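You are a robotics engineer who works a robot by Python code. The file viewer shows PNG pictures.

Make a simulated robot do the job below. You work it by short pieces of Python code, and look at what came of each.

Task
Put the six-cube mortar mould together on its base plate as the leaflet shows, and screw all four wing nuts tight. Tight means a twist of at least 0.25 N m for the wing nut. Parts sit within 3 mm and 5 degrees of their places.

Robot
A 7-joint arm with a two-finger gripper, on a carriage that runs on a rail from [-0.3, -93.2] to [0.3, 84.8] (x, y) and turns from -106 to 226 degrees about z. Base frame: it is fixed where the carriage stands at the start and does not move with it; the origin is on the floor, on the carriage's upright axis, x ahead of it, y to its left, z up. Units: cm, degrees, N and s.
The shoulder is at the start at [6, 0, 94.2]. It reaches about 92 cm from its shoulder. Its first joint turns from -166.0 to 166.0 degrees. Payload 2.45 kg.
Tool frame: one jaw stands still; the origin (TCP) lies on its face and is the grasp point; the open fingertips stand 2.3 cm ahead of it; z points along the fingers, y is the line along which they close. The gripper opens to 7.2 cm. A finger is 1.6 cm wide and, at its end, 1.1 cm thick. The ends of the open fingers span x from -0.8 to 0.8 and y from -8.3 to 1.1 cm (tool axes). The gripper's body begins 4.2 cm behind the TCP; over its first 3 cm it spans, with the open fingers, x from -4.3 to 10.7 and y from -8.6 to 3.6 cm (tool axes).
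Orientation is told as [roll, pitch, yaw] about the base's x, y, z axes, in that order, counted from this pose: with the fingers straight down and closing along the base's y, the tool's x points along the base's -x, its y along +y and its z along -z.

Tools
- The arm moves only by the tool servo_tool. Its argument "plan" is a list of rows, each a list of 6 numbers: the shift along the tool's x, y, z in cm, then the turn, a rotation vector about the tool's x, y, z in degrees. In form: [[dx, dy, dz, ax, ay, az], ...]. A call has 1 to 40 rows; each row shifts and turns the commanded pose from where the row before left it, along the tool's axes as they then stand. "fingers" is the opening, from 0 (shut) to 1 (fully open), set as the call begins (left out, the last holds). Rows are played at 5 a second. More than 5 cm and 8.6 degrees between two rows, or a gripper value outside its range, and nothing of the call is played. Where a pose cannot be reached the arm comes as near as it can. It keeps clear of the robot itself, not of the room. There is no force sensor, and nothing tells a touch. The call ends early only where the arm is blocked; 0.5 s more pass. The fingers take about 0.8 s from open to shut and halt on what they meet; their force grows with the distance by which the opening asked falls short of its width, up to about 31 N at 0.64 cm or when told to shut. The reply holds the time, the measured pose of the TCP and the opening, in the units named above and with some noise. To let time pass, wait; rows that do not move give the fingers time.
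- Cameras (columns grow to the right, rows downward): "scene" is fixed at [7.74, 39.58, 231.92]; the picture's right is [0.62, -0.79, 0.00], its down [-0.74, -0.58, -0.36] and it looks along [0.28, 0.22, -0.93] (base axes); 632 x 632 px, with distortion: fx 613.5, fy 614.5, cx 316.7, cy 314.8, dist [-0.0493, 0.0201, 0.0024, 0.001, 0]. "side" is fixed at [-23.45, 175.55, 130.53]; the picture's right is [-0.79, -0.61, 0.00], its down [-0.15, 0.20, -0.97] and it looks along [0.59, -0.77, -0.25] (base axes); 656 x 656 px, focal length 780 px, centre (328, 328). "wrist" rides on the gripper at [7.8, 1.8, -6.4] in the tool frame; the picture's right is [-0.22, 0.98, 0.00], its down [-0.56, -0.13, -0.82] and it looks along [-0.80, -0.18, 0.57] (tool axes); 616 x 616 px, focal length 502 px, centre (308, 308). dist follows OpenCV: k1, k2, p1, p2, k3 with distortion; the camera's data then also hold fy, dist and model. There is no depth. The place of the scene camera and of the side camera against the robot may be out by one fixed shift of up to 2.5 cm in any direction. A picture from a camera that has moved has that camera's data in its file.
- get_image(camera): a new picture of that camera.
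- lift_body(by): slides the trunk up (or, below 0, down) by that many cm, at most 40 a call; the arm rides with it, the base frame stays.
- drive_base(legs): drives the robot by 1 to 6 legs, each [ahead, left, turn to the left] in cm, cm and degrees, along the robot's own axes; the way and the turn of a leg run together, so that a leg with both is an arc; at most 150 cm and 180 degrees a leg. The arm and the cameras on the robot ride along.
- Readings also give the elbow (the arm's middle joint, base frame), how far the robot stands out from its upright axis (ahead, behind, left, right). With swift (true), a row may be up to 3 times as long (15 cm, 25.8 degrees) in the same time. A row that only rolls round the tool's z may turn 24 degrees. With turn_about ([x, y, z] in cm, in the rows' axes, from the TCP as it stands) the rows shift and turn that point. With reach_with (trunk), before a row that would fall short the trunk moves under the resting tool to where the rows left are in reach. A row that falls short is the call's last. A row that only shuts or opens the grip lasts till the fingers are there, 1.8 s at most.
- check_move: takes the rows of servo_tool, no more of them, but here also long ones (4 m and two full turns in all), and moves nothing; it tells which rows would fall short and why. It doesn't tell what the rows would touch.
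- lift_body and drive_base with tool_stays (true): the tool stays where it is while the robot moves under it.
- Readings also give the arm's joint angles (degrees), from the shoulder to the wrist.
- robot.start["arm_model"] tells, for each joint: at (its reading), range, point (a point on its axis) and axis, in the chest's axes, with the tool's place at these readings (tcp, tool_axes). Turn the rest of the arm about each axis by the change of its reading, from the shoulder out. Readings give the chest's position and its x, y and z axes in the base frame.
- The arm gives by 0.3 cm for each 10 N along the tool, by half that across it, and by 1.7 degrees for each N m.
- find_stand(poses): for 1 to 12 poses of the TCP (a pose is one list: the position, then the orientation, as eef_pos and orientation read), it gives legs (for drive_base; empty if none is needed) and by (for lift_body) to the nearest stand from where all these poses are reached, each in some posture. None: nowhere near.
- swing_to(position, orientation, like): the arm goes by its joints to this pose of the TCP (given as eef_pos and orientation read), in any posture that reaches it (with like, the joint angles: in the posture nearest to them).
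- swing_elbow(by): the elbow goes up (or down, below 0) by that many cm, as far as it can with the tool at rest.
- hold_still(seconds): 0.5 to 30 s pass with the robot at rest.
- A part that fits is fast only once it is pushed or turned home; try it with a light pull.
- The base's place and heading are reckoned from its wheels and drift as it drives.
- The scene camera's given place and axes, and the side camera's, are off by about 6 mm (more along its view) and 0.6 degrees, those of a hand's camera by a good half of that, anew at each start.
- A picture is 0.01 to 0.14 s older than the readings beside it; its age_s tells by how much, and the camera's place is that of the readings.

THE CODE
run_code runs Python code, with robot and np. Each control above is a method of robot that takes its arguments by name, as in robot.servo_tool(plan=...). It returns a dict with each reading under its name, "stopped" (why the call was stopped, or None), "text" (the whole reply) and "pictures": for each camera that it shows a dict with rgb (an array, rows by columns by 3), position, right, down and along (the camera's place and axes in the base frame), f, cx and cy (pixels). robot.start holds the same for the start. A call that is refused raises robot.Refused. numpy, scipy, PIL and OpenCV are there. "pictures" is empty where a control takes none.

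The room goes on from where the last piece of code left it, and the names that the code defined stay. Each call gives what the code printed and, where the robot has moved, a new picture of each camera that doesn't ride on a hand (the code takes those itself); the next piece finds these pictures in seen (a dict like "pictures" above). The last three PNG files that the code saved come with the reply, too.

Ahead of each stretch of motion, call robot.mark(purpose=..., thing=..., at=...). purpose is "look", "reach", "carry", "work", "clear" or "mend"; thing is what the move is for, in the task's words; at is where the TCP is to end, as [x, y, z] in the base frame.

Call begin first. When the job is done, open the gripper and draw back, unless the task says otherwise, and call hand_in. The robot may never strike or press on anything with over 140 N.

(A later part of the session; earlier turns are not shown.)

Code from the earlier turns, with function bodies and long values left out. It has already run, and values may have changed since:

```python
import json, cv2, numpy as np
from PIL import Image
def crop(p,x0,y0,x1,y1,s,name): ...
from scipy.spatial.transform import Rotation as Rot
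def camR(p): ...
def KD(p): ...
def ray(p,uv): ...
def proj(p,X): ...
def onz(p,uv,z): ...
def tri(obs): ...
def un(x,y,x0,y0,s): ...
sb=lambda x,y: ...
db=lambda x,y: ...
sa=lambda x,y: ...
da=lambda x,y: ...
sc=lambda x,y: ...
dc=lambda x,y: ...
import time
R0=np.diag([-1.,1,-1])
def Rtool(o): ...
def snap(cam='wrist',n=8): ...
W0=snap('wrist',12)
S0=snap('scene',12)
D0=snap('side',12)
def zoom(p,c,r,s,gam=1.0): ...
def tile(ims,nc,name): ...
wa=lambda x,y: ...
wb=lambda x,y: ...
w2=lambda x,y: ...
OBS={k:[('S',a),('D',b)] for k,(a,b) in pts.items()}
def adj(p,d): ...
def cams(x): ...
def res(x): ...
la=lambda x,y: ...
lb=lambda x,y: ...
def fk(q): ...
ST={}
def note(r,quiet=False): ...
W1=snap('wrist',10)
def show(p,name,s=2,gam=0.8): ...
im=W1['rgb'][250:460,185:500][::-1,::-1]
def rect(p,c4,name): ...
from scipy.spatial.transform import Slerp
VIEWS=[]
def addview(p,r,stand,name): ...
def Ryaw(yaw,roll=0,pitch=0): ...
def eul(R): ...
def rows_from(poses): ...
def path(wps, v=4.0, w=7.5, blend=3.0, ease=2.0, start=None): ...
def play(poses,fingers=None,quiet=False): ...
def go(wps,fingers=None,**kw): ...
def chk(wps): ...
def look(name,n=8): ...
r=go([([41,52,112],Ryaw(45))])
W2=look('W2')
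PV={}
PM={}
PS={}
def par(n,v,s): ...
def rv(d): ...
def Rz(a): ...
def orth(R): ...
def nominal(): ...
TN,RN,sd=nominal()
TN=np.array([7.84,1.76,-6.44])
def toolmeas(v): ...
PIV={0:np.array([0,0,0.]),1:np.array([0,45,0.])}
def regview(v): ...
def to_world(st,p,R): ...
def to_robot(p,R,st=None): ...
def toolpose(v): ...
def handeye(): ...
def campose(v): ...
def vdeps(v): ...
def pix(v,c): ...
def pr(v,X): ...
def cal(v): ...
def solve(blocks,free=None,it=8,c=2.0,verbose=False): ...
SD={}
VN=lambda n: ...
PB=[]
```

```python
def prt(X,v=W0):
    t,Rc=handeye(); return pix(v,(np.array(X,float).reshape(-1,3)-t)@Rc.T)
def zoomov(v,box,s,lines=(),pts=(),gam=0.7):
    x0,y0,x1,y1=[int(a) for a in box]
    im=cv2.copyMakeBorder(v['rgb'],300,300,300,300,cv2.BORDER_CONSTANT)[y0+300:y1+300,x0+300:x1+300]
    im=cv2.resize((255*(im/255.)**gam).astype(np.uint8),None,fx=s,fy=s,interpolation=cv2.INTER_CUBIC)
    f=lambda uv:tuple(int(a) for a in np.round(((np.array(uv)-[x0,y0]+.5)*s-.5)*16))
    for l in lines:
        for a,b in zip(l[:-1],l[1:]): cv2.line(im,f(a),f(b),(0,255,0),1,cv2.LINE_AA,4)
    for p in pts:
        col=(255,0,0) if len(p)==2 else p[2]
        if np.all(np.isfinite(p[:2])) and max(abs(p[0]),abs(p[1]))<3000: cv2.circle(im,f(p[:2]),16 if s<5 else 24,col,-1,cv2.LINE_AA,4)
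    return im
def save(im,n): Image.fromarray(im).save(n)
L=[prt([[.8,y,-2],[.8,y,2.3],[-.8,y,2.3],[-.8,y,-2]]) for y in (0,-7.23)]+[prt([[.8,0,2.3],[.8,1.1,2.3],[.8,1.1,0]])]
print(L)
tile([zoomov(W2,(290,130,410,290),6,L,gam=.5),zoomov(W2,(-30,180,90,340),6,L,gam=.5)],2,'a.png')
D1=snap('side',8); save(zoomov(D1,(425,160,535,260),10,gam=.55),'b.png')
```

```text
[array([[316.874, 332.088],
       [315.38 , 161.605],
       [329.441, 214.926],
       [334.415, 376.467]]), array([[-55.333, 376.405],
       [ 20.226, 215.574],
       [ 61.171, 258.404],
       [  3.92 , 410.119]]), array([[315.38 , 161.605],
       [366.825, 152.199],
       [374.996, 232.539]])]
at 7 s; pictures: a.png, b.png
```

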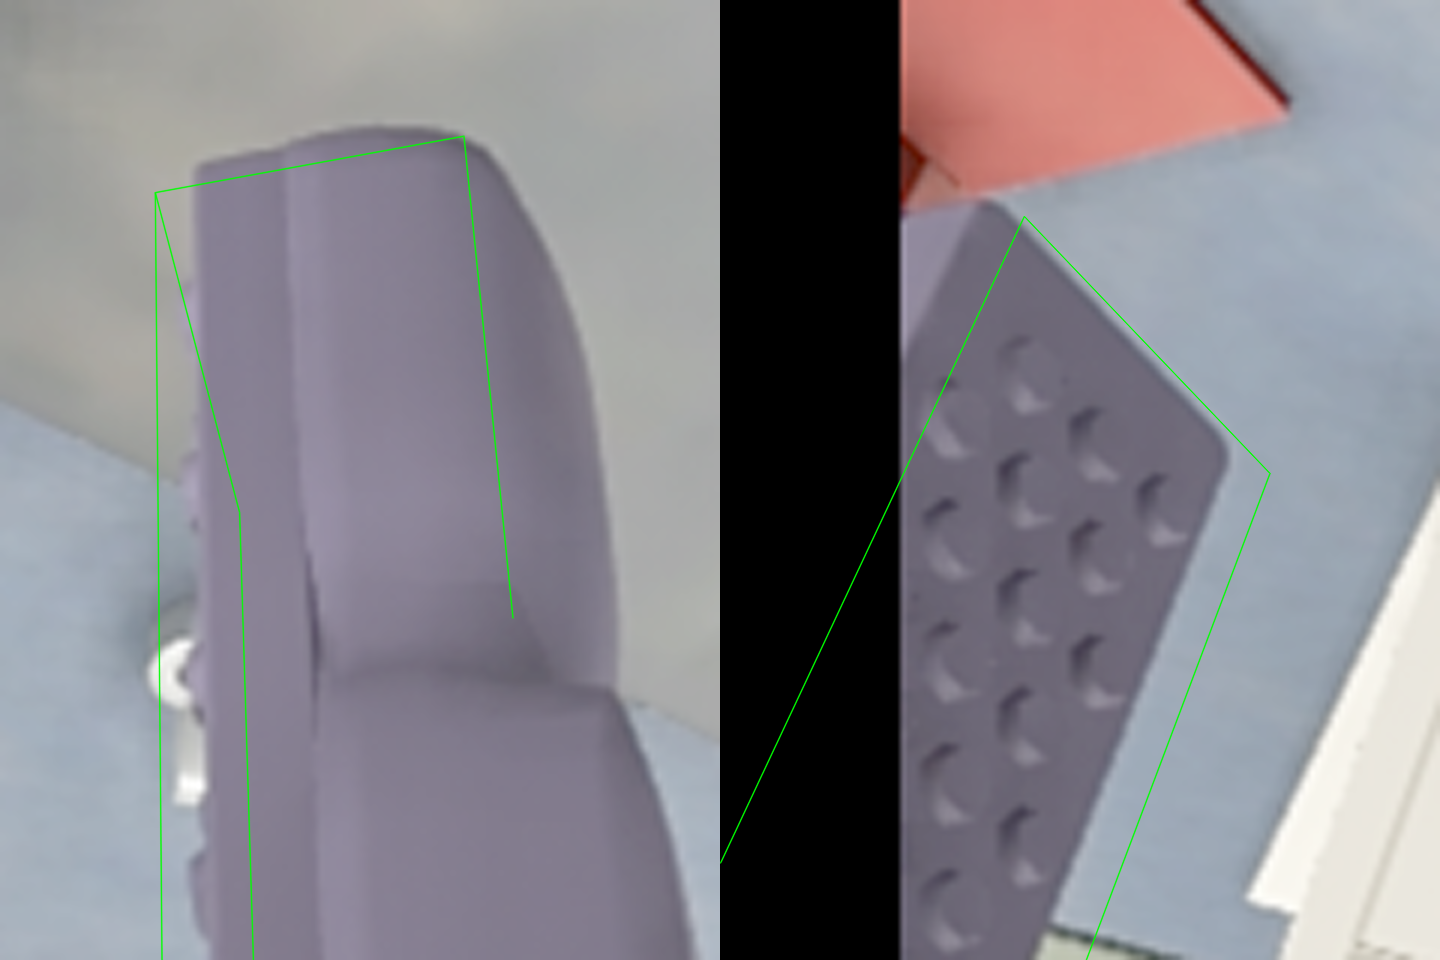

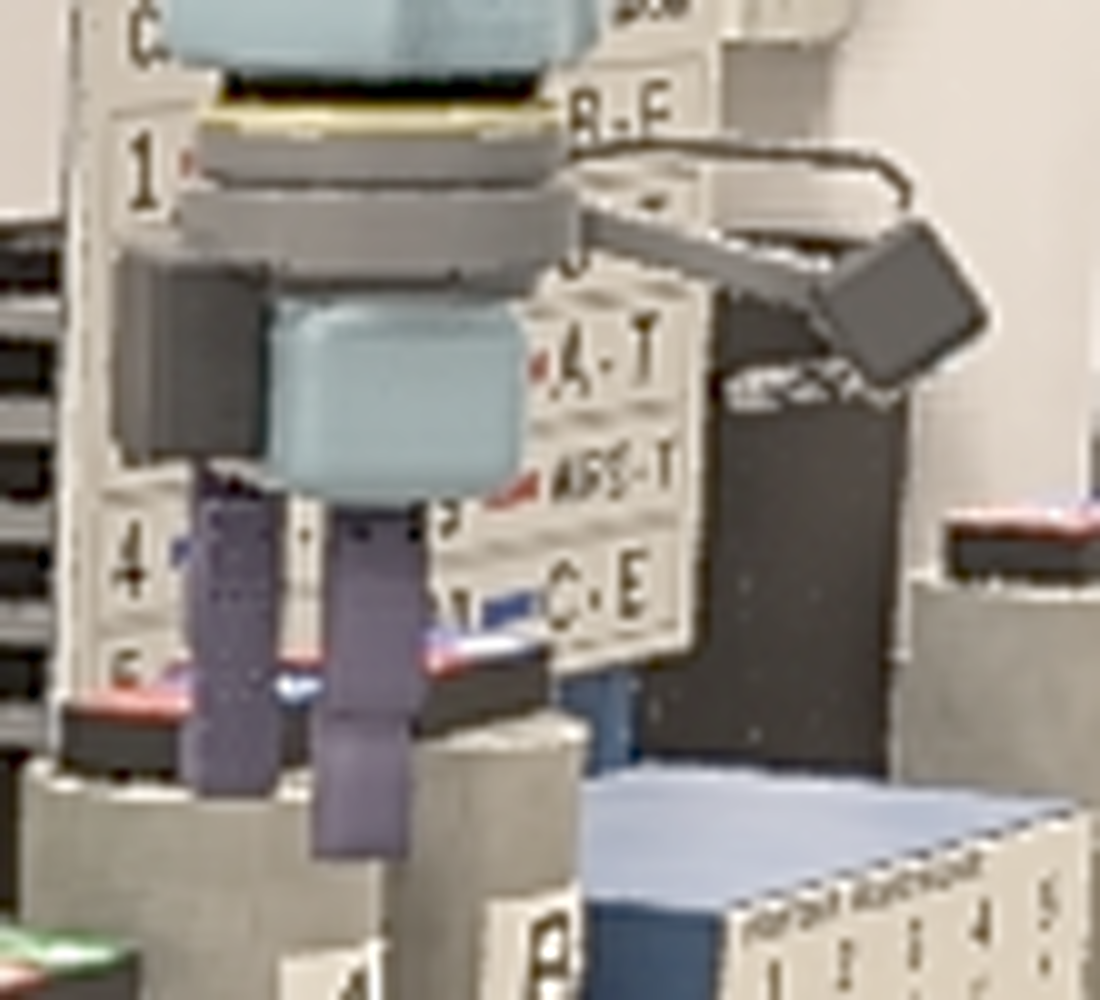

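```python
par('fing',[0.07,2.3,0.8],[0.05,0.04,0.03])
def fcorner(side,sx,gap):
    e,tz,hw=PV['fing']; return [sx*hw,e if side==0 else -gap-e,tz]
FB=[]
def addf(side,sx,gap,uv):
    FB.append((['he','fing'],(lambda:(prt(fcorner(side,sx,gap))[0]-np.array(uv))/0.8)))
addf(0,1,0,(322.25,157.25)); addf(1,1,7.23,(13.9,211.75)); addf(1,-1,7.23,(55.25,254.1))
solve(PB+FB,verbose=True)
for n in ['he','fing','st0']: print(n,PV[n],SD[n])
a,b=PV['Pmidbar h+'],PV['Pmidbar h-']; c=(a+b)/2; yaw=np.degrees(np.arctan2(*(a-b)[1::-1])); print(c,yaw,np.linalg.norm(a-b))
R=Ryaw(yaw); p=c+1.35*R[:,1]
go([([p[0]-1,p[1]+2,100],Ryaw(yaw-3)),([p[0],p[1],94.6],R)],fingers=0.45)
W3=look('W3'); regview(W3); show(W3,'a.png')
```

```text
it 7 rms 0.44387456750152776 n 226
he [-0.408 -0.444  0.083 -0.262 -0.309 -0.071] [0.081 0.067 0.105 0.12  0.139 0.128]
fing [0.095 2.299 0.778] [0.041 0.04  0.015]
st0 [-0.109 -0.04   0.043] [0.189 0.21  0.176]
[51.072 35.888 90.077] 68.58995103892336 23.61722254783391
t 9.4 pos [49.84, 36.34, 94.39] ori [0.1, 0.0, 68.8] gap 3.2 err [ 0.02 -0.04 -0.21] [0.04 0.09 0.21] q [-10.3, 32.2, -26.7, 116.9, 13.1, 42.0, -112.6] chest z 104.1
at 10 s; pictures: scene, side, a.png
```

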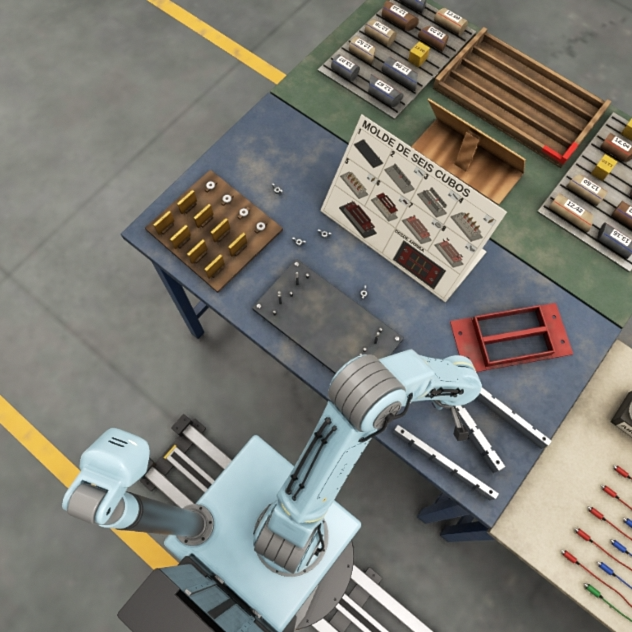

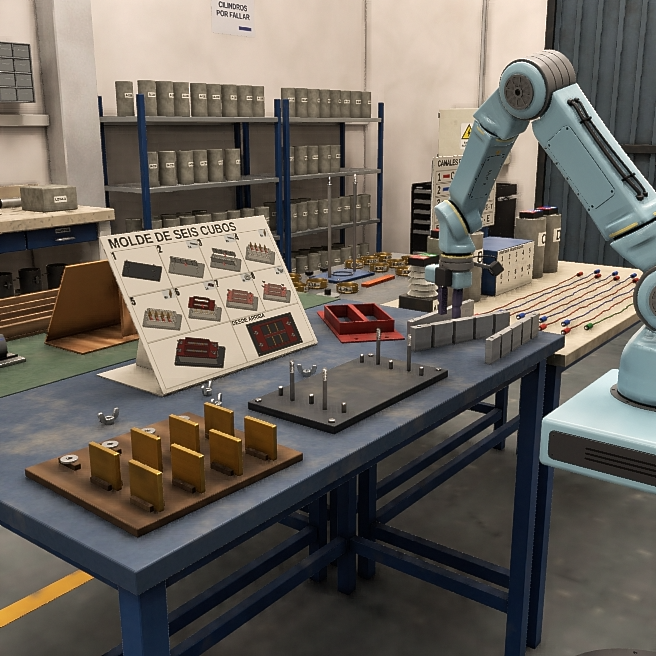

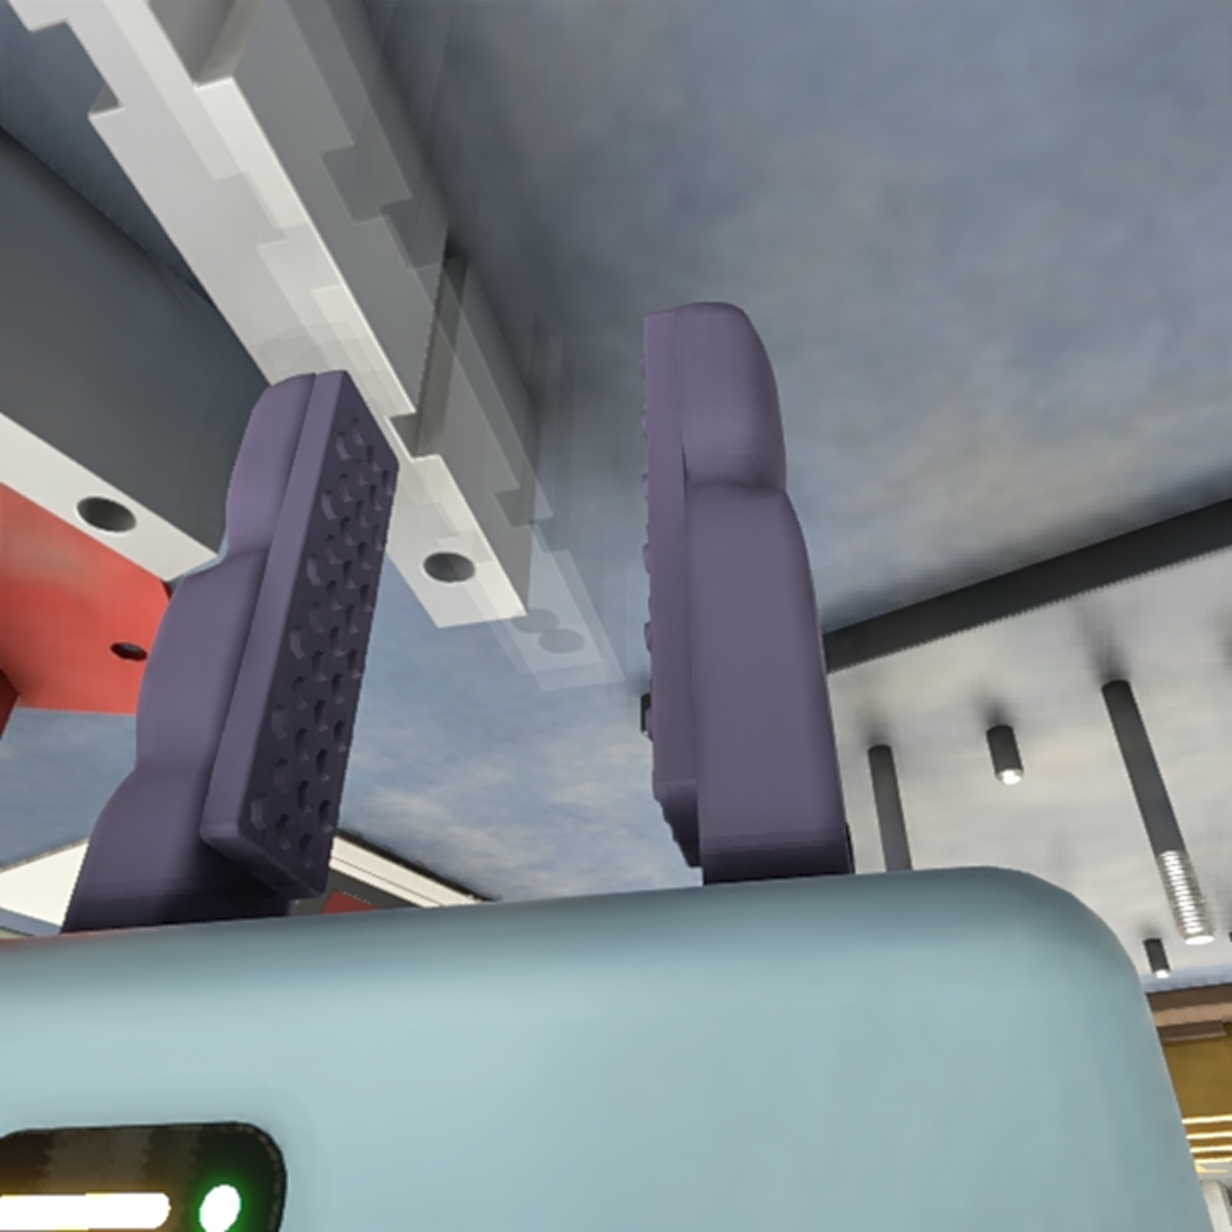

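```python
VIEWS.pop()
def snap(cam='wrist',n=8):
    rs=[robot.get_image(camera=cam)['pictures'][cam] for i in range(n)]
    A=np.array([r['rgb'] for r in rs],np.float32)
    d=[(cv2.blur(np.abs(a-A[-1]).mean(2),(7,7))>22).mean() for a in A]
    keep=[i for i in range(n) if d[i]<2e-4]
    if len(keep)<n: print('snap: scene changed between frames',np.round(d,4))
    p=dict(rs[-1]); f=A[keep].mean(0)
    p['f32']=f.astype(np.float32); p['rgb']=np.clip(f+.5,0,255).astype(np.uint8)
    return p
W3=look('W3'); regview(W3); show(W3,'a.png')
S1=snap('scene'); D1=snap('side'); S1['name']='S1'; D1['name']='D1'
crop(S1,380,290,590,510,5,'b.png'); crop(D1,305,245,565,385,5,'c.png')
```

```text
at 10 s; pictures: a.png, b.png, c.png
```

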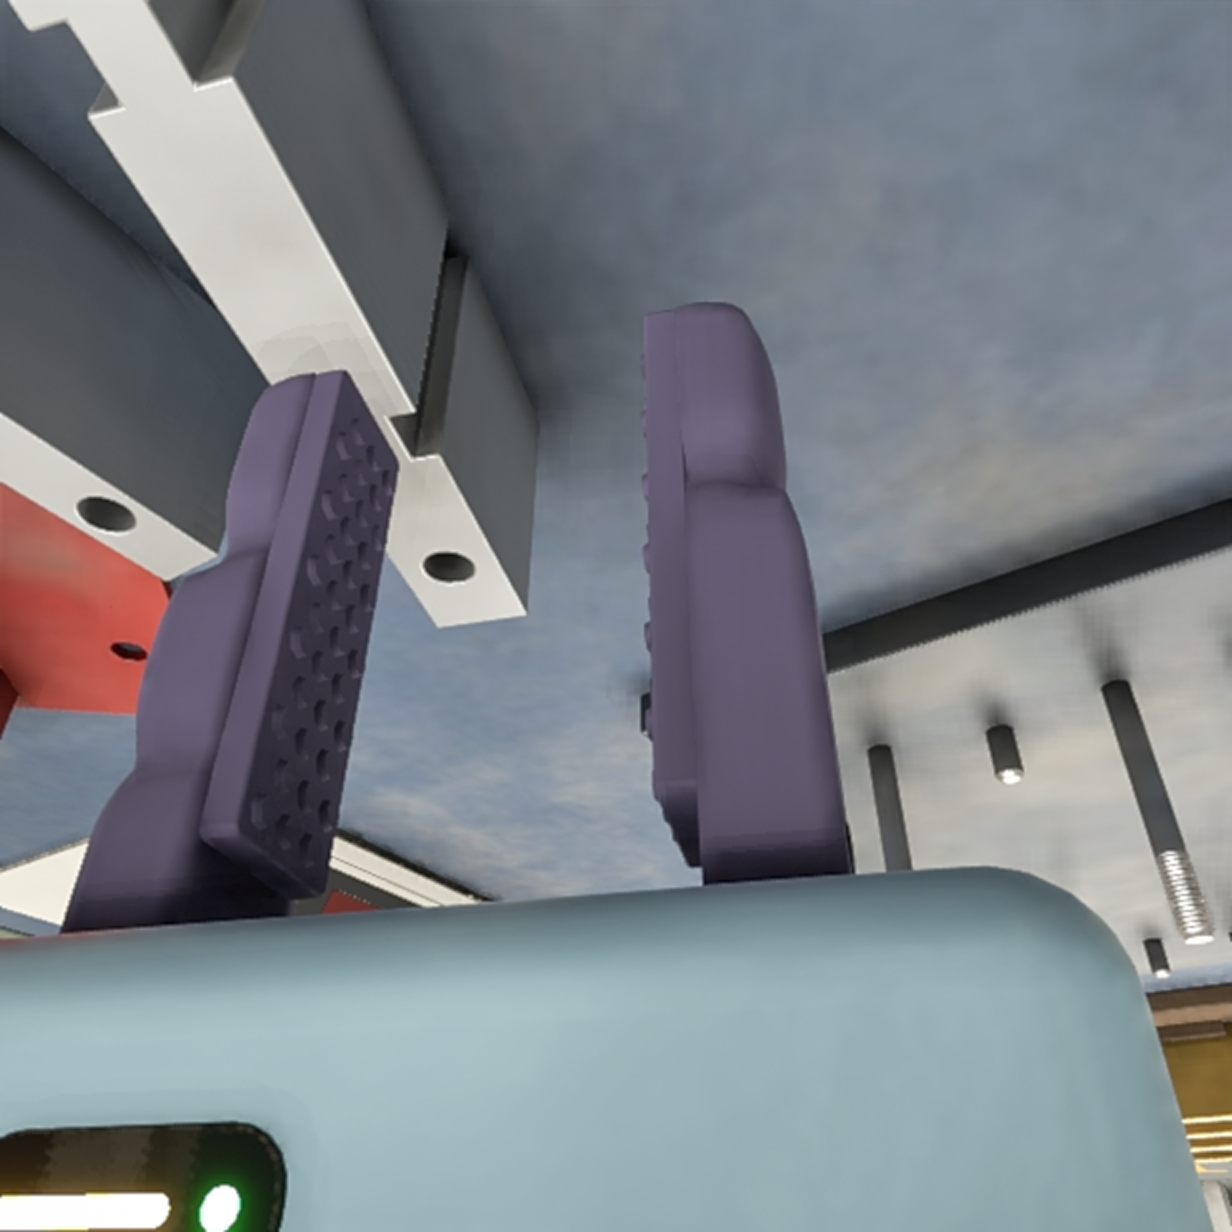

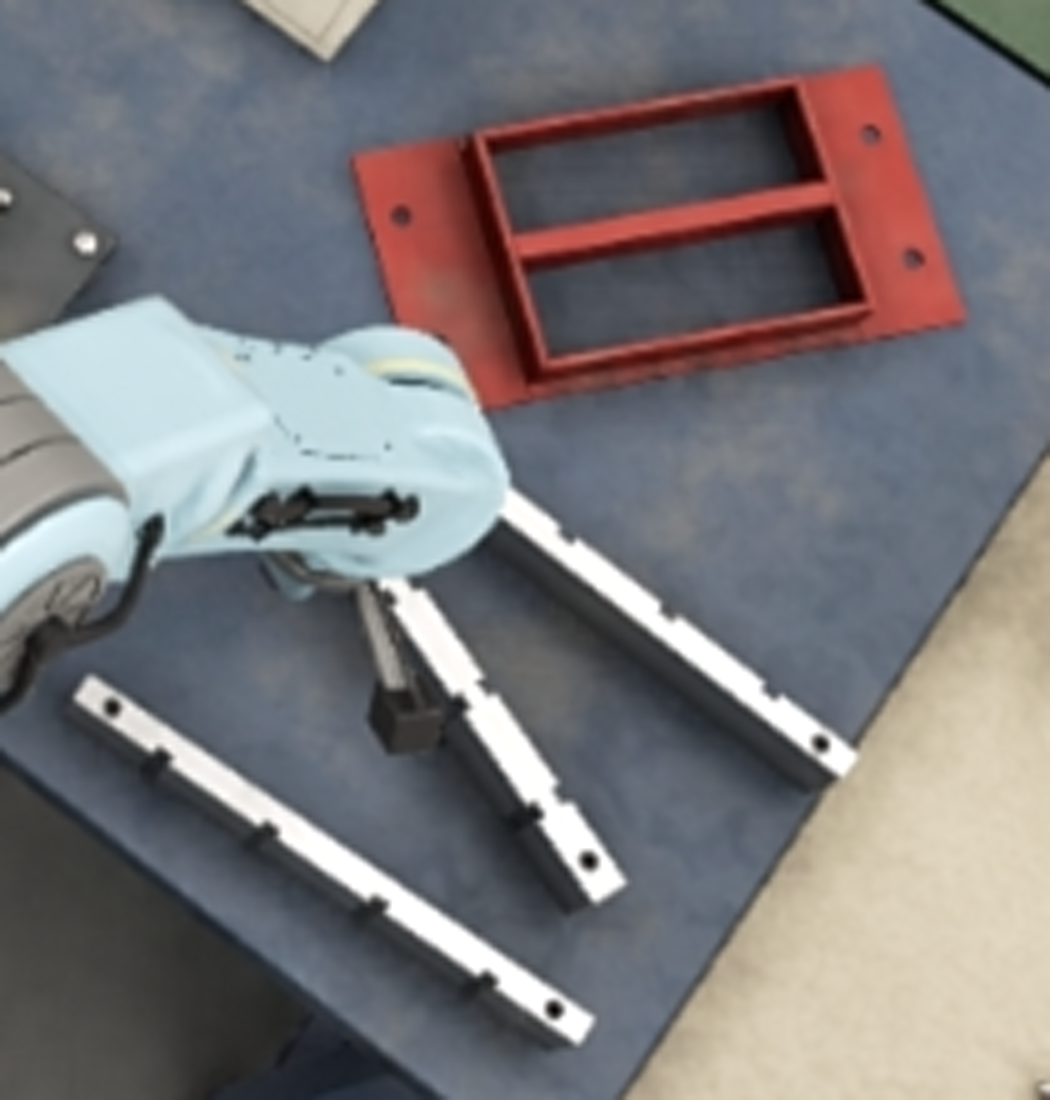

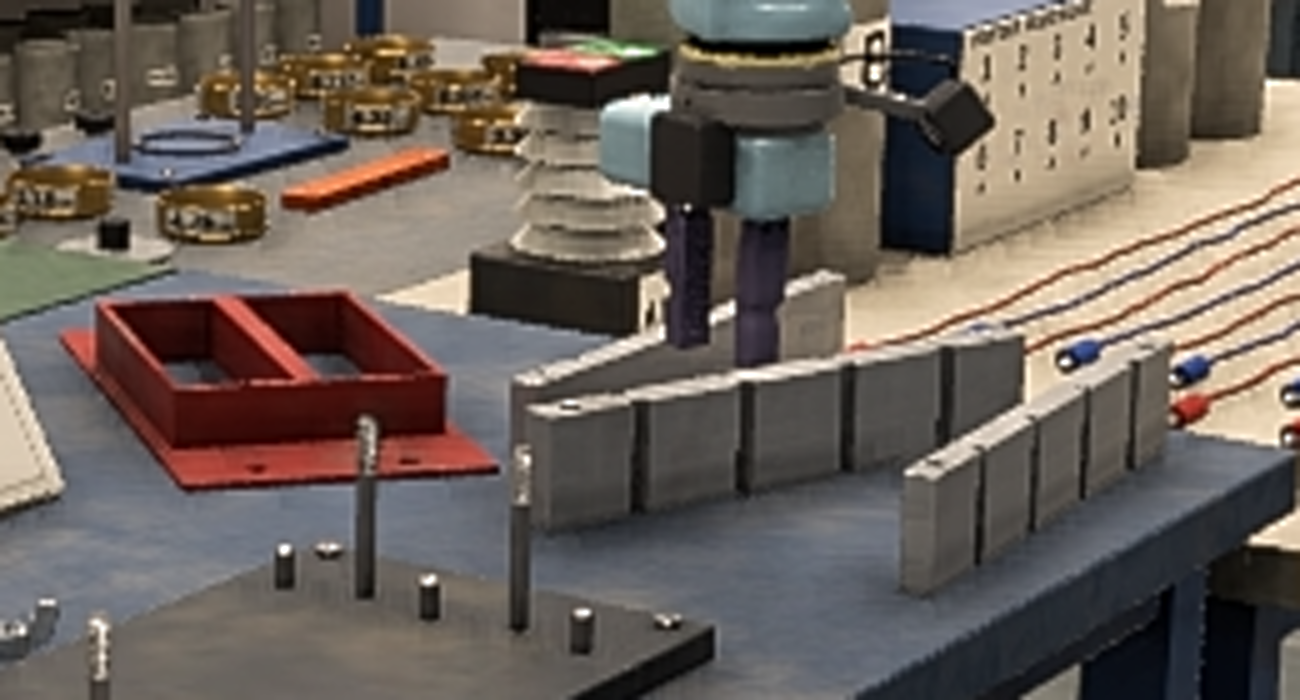

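```python
tile([zoomov(W3,(480,345,540,405),10),zoomov(W3,(560,415,620,475),10),zoomov(W2,(285,70,345,130),10),zoomov(W3,(195,255,255,315),10),zoomov(W3,(150,175,210,235),10),zoomov(W3,(170,200,230,260),10,gam=.5)],3,'a.png')
print(onz(cal(W3),w2(449,567),90.0),onz(cal(S1),sc(589,860),90.05),onz(cal(W3),w2(106,514),90.0),onz(cal(W3),w2(438,628),90.0),onz(cal(W3),w2(526,613),90.0))
for uv in [(233,78),(196,85),(89,117),(124,107),(415,412),(440,455),(413,458),(388,418)]: print(uv,onz(cal(W3),w2(*uv),90.0))
```

```text
[56.058 39.661 90.   ] [47.939 17.44  90.05 ] [59.797 35.503 90.   ] [57.49  40.963 90.   ] [55.792 41.496 90.   ]
(233, 78) [52.336 32.042 90.   ]
(196, 85) [52.725 31.871 90.   ]
(89, 117) [53.994 31.442 90.   ]
(124, 107) [53.576 31.588 90.   ]
(415, 412) [54.031 36.64  90.   ]
(440, 455) [54.323 37.501 90.   ]
(413, 458) [54.71  37.321 90.   ]
(388, 418) [54.44  36.509 90.   ]
at 10 s; pictures: a.png
```

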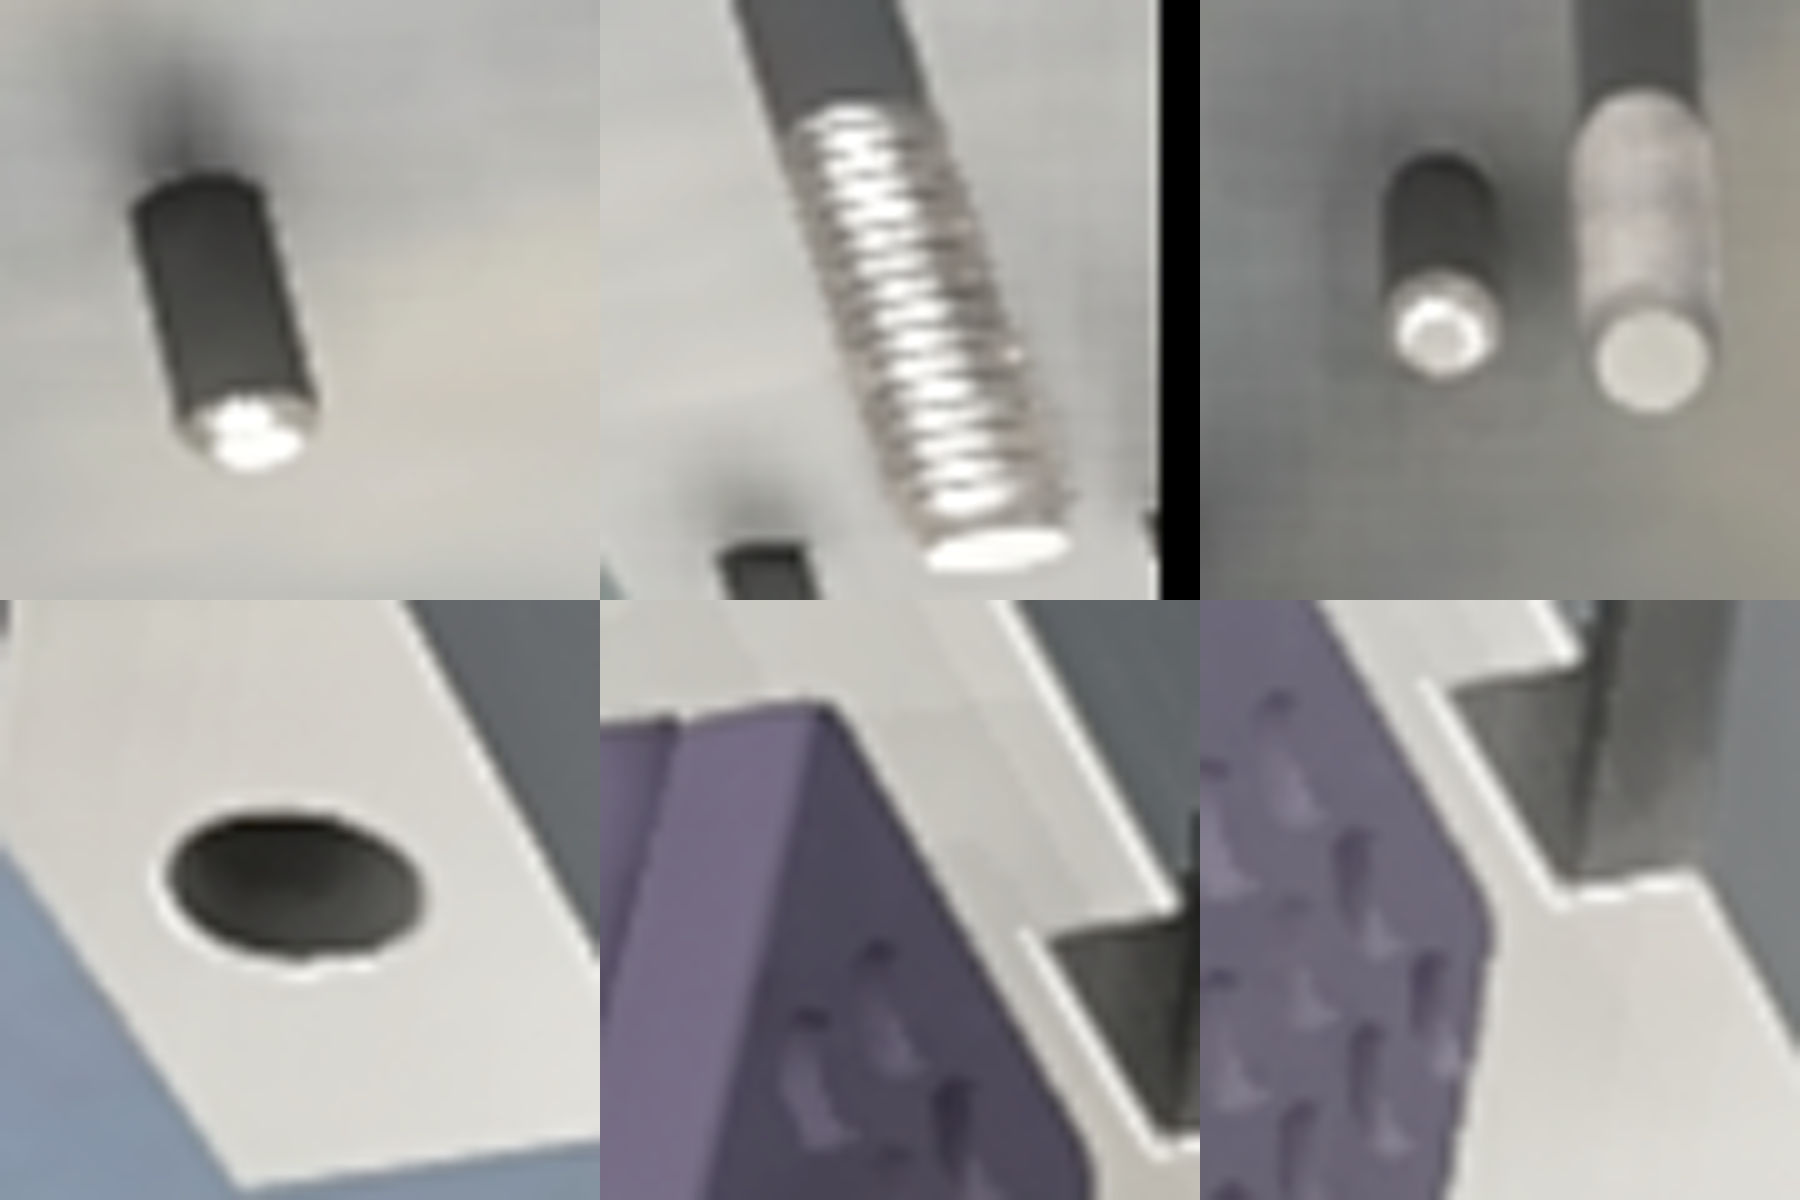

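```python
from scipy.ndimage import map_coordinates, gaussian_filter
class E:
    def __init__(s): s.P=[];s.T=[];s.pol=[];s.tag=[]
    def add(s,P,T,pol,tag): s.P.append(P); s.T.append(np.broadcast_to(T,P.shape)); s.pol.append(np.full(len(P),pol)); s.tag+= [tag]*len(P)
    def line(s,a,b,n,pol=0,tag='l',m=0.5):
        a=np.array(a,float);b=np.array(b,float); u=((np.arange(n)+m)/(n-1+2*m))[:,None]; s.add(a+u*(b-a),b-a,pol,tag)
    def circ(s,c,r,n,pol=0,tag='c',a0=0,a1=2*np.pi):
        a=a0+(a1-a0)*(np.arange(n)+.5)/n; z=np.zeros(n); s.add(np.array(c)+r*np.c_[np.cos(a),np.sin(a),z],np.c_[-np.sin(a),np.cos(a),z],pol,tag)
    def cyl(s,c,r,z0,z1,cam,n,tag='s',arc=None,pol=0):
        d=cam[:2]-np.array(c[:2]); a=np.arctan2(d[1],d[0]); b=np.arccos(min(r/np.linalg.norm(d),1))
        for sg in (1,-1):
            x,y=c[0]+r*np.cos(a+sg*b),c[1]+r*np.sin(a+sg*b)
            s.line([x,y,z0],[x,y,z1],n,pol*sg,tag)
        for z,pl in (arc or []): s.circ([c[0],c[1],z],r,4,pl,tag+'a',a-.9,a+.9)
    def out(s): return np.vstack(s.P),np.vstack(s.T),np.concatenate(s.pol),np.array(s.tag)
# pol=+1: seen from the camera, the left side of the tangent (inside of a CCW top outline) is brighter
def g_base(d,cam):
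    L,W,H,px,py,pr_,ph,sx,sy,sr,sh,st=d; e=E()
    C=[(L,W),(-L,W),(-L,-W),(L,-W)]
    for i in range(4): e.line([*C[i],0],[*C[(i+1)%4],0],14,0,'rim')
    for a in (1,-1):
        for b in (1,0,-1): e.cyl([a*px,b*py],pr_,0.25,ph-.35,cam,3,'pin',[(0,-1)],-1)
        for b in (1,-1):
            e.cyl([a*sx,b*sy],sr,0.4,st-.4,cam,8,'stud',[(0,-1),(st,1)],-1); e.circ([a*sx,b*sy,sh],sr*.82,8,1,'stop')
    return e.out()
def s_base(d):
    L,W,H,px,py,pr_,ph,sx,sy,sr,sh,st=d
    S=[('b',[-L,-W,-H],[L,W,0])]
    for a in (1,-1):
        S+=[('c',[a*px,b*py],pr_,0,ph) for b in (1,0,-1)]+[('c',[a*sx,b*sy],sr,0,sh) for b in (1,-1)]
    return S
def g_bar(both):
  def f(d,cam):
    L,hx,hr,gp,gw,gd,H=PV['dbar']; W,hy=d; e=E(); xs=np.array([-1.5,-.5,.5,1.5])*gp
    for sg in (-1,1):
        pts=[(sg*L,sg*W)]
        if both or sg==1:
            for x in xs[::-1]*sg: pts+=[(x+sg*gw,sg*W),(x+sg*gw,sg*(W-gd)),(x-sg*gw,sg*(W-gd)),(x-sg*gw,sg*W)]
        pts+=[(-sg*L,sg*W),(-sg*L,-sg*W)]
        for i,(a,b) in enumerate(zip(pts[:-1],pts[1:])):
            last=i==len(pts)-2
            n=3 if last else (20 if len(pts)==3 else [5,1,2,1][i%4])
            e.line([*a,0],[*b,0],n,1,'end' if last else 'top' if (len(pts)==3 or i%4==0) else 'grv',m=.8)
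        for x in (-L,L): e.line([x,sg*W,-.5],[x,sg*W,-H+.8],4,0,'vert')
        e.circ([sg*hx,hy,0],hr,12,-1,'hole')
    return e.out()
  return f
def s_bar(d):
    L,hx,hr,gp,gw,gd,H=PV['dbar']; return [('b',[-L,-d[0],-H],[L,d[0],0])]
TYPES={'base':(g_base,s_base,['dbase']),'mid':(g_bar(True),s_bar,['dmid','dbar']),'side':(g_bar(False),s_bar,['dside','dbar'])}
par('dbase',[17.4,8.8,1.3,11.8,6.6,.35,1.5,12.65,3.42,.35,6.9,5.2],[.3,.3,.01,.1,.1,.05,.01,.1,.1,.05,.2,.2])
par('dbar',[13.65,11.8,.42,5.6,.38,.4,5.0],[.2,.1,.05,.1,.05,.05,1e-4]); par('dmid',[.9,0],[.1,1e-4]); par('dside',[.7,0],[.1,.05])
# a placement: (type, pose parameter, in hand?) ; pose = x,y,z, rx,ry, yaw
def opose(pl,v):
    q=PV[pl[1]]; R=Rz(q[5]) if q[3]==0 and q[4]==0 else rv([q[3],q[4],0])@Rz(q[5])
    if len(pl)>2 and pl[2]:
        p,Rt=toolpose(v); return p+Rt@q[:3],Rt@R0@R
    return q[:3],R
def hit(S,o,P,eps=0.03):
    D=P-o; Ln=np.linalg.norm(D,axis=1); tmax=1-2.5*eps/Ln; h=np.zeros(len(P),bool)
    with np.errstate(all='ignore'):
        for s in S:
            if s[0]=='b':
                t1=(np.array(s[1])+eps-o)/D; t2=(np.array(s[2])-eps-o)/D
                a=np.minimum(t1,t2).max(1); b=np.maximum(t1,t2).min(1)
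            else:
                oc=o[:2]-s[1]; A=(D[:,:2]**2).sum(1); B=D[:,:2]@oc; Cc=oc@oc-(s[2]-eps)**2; q=np.sqrt(B*B-A*Cc)
                t1=(s[3]+eps-o[2])/D[:,2]; t2=(s[4]-eps-o[2])/D[:,2]
                a=np.maximum((-B-q)/A,np.minimum(t1,t2)); b=np.minimum((-B+q)/A,np.maximum(t1,t2))
            h|=(a<b)&(a<tmax)&(b>0)
    return h
def fingersolids(gap,m=0.08):
    return [('b',[-.85-m,-m+.03,-.2],[.85+m,1.45+m,2.33+m]),('b',[-1.05,-m+.03,-5],[1.05,1.65,0.2]),('b',[-.85-m,-gap-1.5-m,-.2],[.85+m,-gap+m-.03,2.33+m]),('b',[-1.05,-gap-1.9,-5],[1.05,-gap+m-.03,0.2])]
def bodymask(uv): return uv[:,1]>np.interp(uv[:,0],[0,490,525,560,585,605,606],[464,429,434,465,520,616,9999])
def wedges(v,pl):
    g,_,dn=TYPES[pl[0]]; p,R=opose(pl,v); c,_=campose(v)
    P,T,pol,tag=g(PV[dn[0]],R.T@(c-p)); return P@R.T+p,T@R.T,pol,tag
def visible(v,X,pl=None):
    c,Rc=campose(v); uv=pr(v,X); h,w_=v['rgb'].shape[:2]
    ok=((X-c)@Rc[2]>1)&(uv[:,0]>3)&(uv[:,0]<w_-4)&(uv[:,1]>3)&(uv[:,1]<h-4)
    for q in v['world']:
        p,R=opose(q,v); S=TYPES[q[0]][1](PV[TYPES[q[0]][2][0]])
        ok&=~hit(S,R.T@(c-p),(X-p)@R,0.04 if q==pl else -0.05)
    if 'stand' in v:
        p,R=toolpose(v); ok&=~hit(fingersolids(v['gap']),R.T@(c-p),(X-p)@R,0.0); ok&=~bodymask(uv)
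    return ok
def measure(v,pl,k=3,tags=None,thr=5):
    X,T,pol,tag=wedges(v,pl); ok=visible(v,X,pl)
    if tags is not None: ok&=np.isin(tag,tags)
    idx=np.where(ok)[0]
    if len(idx)==0: return None
    uv=pr(v,X[idx]); t=pr(v,X[idx]+1e-3*T[idx])-uv; t/=np.linalg.norm(t,axis=1)[:,None]+1e-12; n=np.c_[t[:,1],-t[:,0]]
    if 'sm' not in v: v['sm']=gaussian_filter(v['f32'],(.5,.5,0))
    s=np.arange(-k-.75,k+.76,.25); prof=0
    for o in (-1,0,1):
        q=uv[:,None]+s[None,:,None]*n[:,None]+o*t[:,None]
        prof=prof+np.stack([map_coordinates(v['sm'][...,c],[q[...,1],q[...,0]],order=1,mode='nearest') for c in range(3)],-1)/3
    g=prof[:,4:]-prof[:,:-4]; s=s[2:-2]; pl_=pol[idx][:,None]
    mag=np.sqrt((g**2).mean(2)); mag=np.where(pl_==0,mag,np.where(g.mean(2)*pl_>0,mag,0))
    j=(mag*np.exp(-.5*(s/(1.2*k))**2)).argmax(1); i=np.arange(len(idx))
    for _ in range(3):
        j=np.clip(j,1,len(s)-2); j=j+np.argmax(np.c_[mag[i,j-1],mag[i,j],mag[i,j+1]],1)-1
    good=(j>0)&(j<len(s)-1)&(mag[i,j]>thr)
    wv=np.clip(mag-0.6*mag[i,j][:,None],0,None)*(np.abs(s[None]-s[j][:,None])<1.3); d=(wv*s).sum(1)/(wv.sum(1)+1e-9)
    m=uv+d[:,None]*n
    return dict(v=v,pl=pl,idx=idx[good],m=m[good],n=n[good],tag=tag[idx][good],nvis=len(idx))
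TSIG={'rim':1.0,'vert':.7,'stop':.7,'pina':.7,'studa':.7}
def eblock(M):
    v,pl=M['v'],M['pl']; sg=np.array([TSIG.get(t,.4) for t in M['tag']])
    def f(): return ((pr(v,wedges(v,pl)[0][M['idx']])-M['m'])*M['n']).sum(1)/sg
    return (vdeps(v)+[pl[1]]+TYPES[pl[0]][2],f,0.4)
def edges(views,k=3,only=None,**kw):
    Ms=[measure(v,pl,k,**kw) for v in views for pl in v['world'] if only is None or pl[0] in only or pl[1] in only]
    return [M for M in Ms if M is not None and len(M['idx'])]
def overlay(v,name=None,Ms=(),box=None,s=2,gam=.8):
    pts=[]
    for pl in v['world']:
        X=wedges(v,pl)[0]; pts+=[(*a,(0,255,0)) for a in pr(v,X[visible(v,X,pl)])]
    for M in Ms:
        if M['v'] is v: pts+=[(*a,(255,0,0)) for a in M['m']]
    im=zoomov(v,box or (0,0,v['rgb'].shape[1],v['rgb'].shape[0]),s,pts=pts,gam=gam)
    if name: save(im,name)
    return im
FLAT=[.5,.5,.5,1e-4,1e-4,1.5]
def two(a,b,z): a=np.array(a);b=np.array(b); return [*((a+b)/2)[:2],z,0,0,np.degrees(np.arctan2(a[1]-b[1],a[0]-b[0]))]
P_=lambda k:PV['P'+k]
par('base',two(P_('pin mid+'),P_('pin mid-'),86.42),FLAT)
par('mid0',two(P_('midbar h+'),P_('midbar h-'),90.05),FLAT)
par('mid1',two(onz(cal(W3),w2(449,567),90.05),onz(cal(S1),sc(589,860),90.05),90.05),FLAT)
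par('sideN0',two(P_('nearbar h+'),P_('nearbar h-'),90.05),FLAT)
par('sideF0',two(P_('farbar h-'),onz(cal(S0),sc(407,426),90.05),90.05),FLAT)
WORLD=[('base','base'),('mid','mid0'),('side','sideN0'),('side','sideF0')]
for v in (S0,D0,W0,W1,W2): v['world']=list(WORLD)
WORLD[1]=('mid','mid1'); W3['world']=list(WORLD)
addf(1,1,3.2,un(830,703,150-60,175-60,10)); addf(1,-1,3.2,un(1500,912,170-120,200-60,10))
XB=[(['mid0','mid1','sideN0','sideF0'],lambda:np.diff([PV[k][2] for k in('mid0','mid1','sideN0','sideF0')])/.005),(['dbar','dbase'],lambda:np.array([PV['dbar'][1]-PV['dbase'][3]])/.005)]
v=S1; XB.append((vdeps(S1)+['mid1','dbar'],lambda:(pr(S1,PV['mid1'][:3]+Rz(PV['mid1'][5])@[-PV['dbar'][1],0,0])[0]-sc(589,860))/.3))
ALL=[S0,D0,W0,W1,W2,W3]
t=time.time()
for k in (6,3,2):
    Ms=edges(ALL,k); solve(PB+FB+XB+[eblock(M) for M in Ms],it=4,verbose=True)
print(time.time()-t)
for n in ['he','fing','st0','dbase','dbar','dmid','dside','base','mid0','mid1','sideN0','sideF0']+['v'+v['name'] for v in VIEWS]: print(n,PV[n],SD[n])
overlay(W3,'a.png',Ms); overlay(W2,'b.png',Ms); overlay(W0,'c.png',Ms,box=(80,40,616,330),s=3)
```

```text
it 3 rms 1.1300068708320579 n 2271
it 3 rms 0.9098437211290541 n 2250
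it 3 rms 0.6688786351365583 n 2182
18.795673370361328
he [-0.399 -0.458  0.063 -0.158 -0.318 -0.053] [0.038 0.025 0.057 0.055 0.061 0.089]
fing [0.096 2.299 0.768] [0.015 0.039 0.011]
st0 [-0.119 -0.04   0.015] [0.106 0.112 0.106]
dbase [17.469  8.939  1.3   11.81   6.601  0.384  1.5   12.605  3.403  0.362  6.942  4.905] [0.027 0.025 0.01  0.015 0.013 0.006 0.01  0.016 0.006 0.004 0.021 0.022]
dbar [13.494 11.81   0.413  5.804  0.441  0.44   5.   ] [0.02  0.015 0.005 0.01  0.006 0.008 0.   ]
dmid [0.896 0.   ] [0.005 0.   ]
dside [0.723 0.006] [0.006 0.012]
base [51.156 69.628 86.435  0.     0.    89.809] [0.057 0.042 0.068 0.    0.    0.088]
mid0 [51.065 35.923 90.019  0.     0.    68.806] [0.054 0.043 0.066 0.    0.    0.112]
mid1 [52.003 28.556 90.02   0.     0.    69.947] [0.057 0.048 0.066 0.    0.    0.114]
sideN0 [40.685 26.888 90.022  0.     0.    93.577] [0.062 0.052 0.066 0.    0.    0.106]
sideF0 [ 59.511  23.667  90.022   0.      0.    -91.276] [0.067 0.055 0.066 0.    0.    0.131]
vW0 [-0.001 -0.    -0.015  0.032  0.042 -0.   ] [0.05  0.05  0.036 0.057 0.06  0.079]
vW1 [-0.019 -0.002 -0.008 -0.017  0.048 -0.035] [0.046 0.046 0.042 0.058 0.059 0.053]
vW2 [ 0.028  0.011  0.006  0.045 -0.044  0.008] [0.035 0.035 0.033 0.053 0.061 0.051]
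vW3 [-0.008 -0.009  0.017  0.006  0.004 -0.01 ] [0.041 0.042 0.037 0.058 0.069 0.054]
at 10 s; pictures: a.png, b.png, c.png
```

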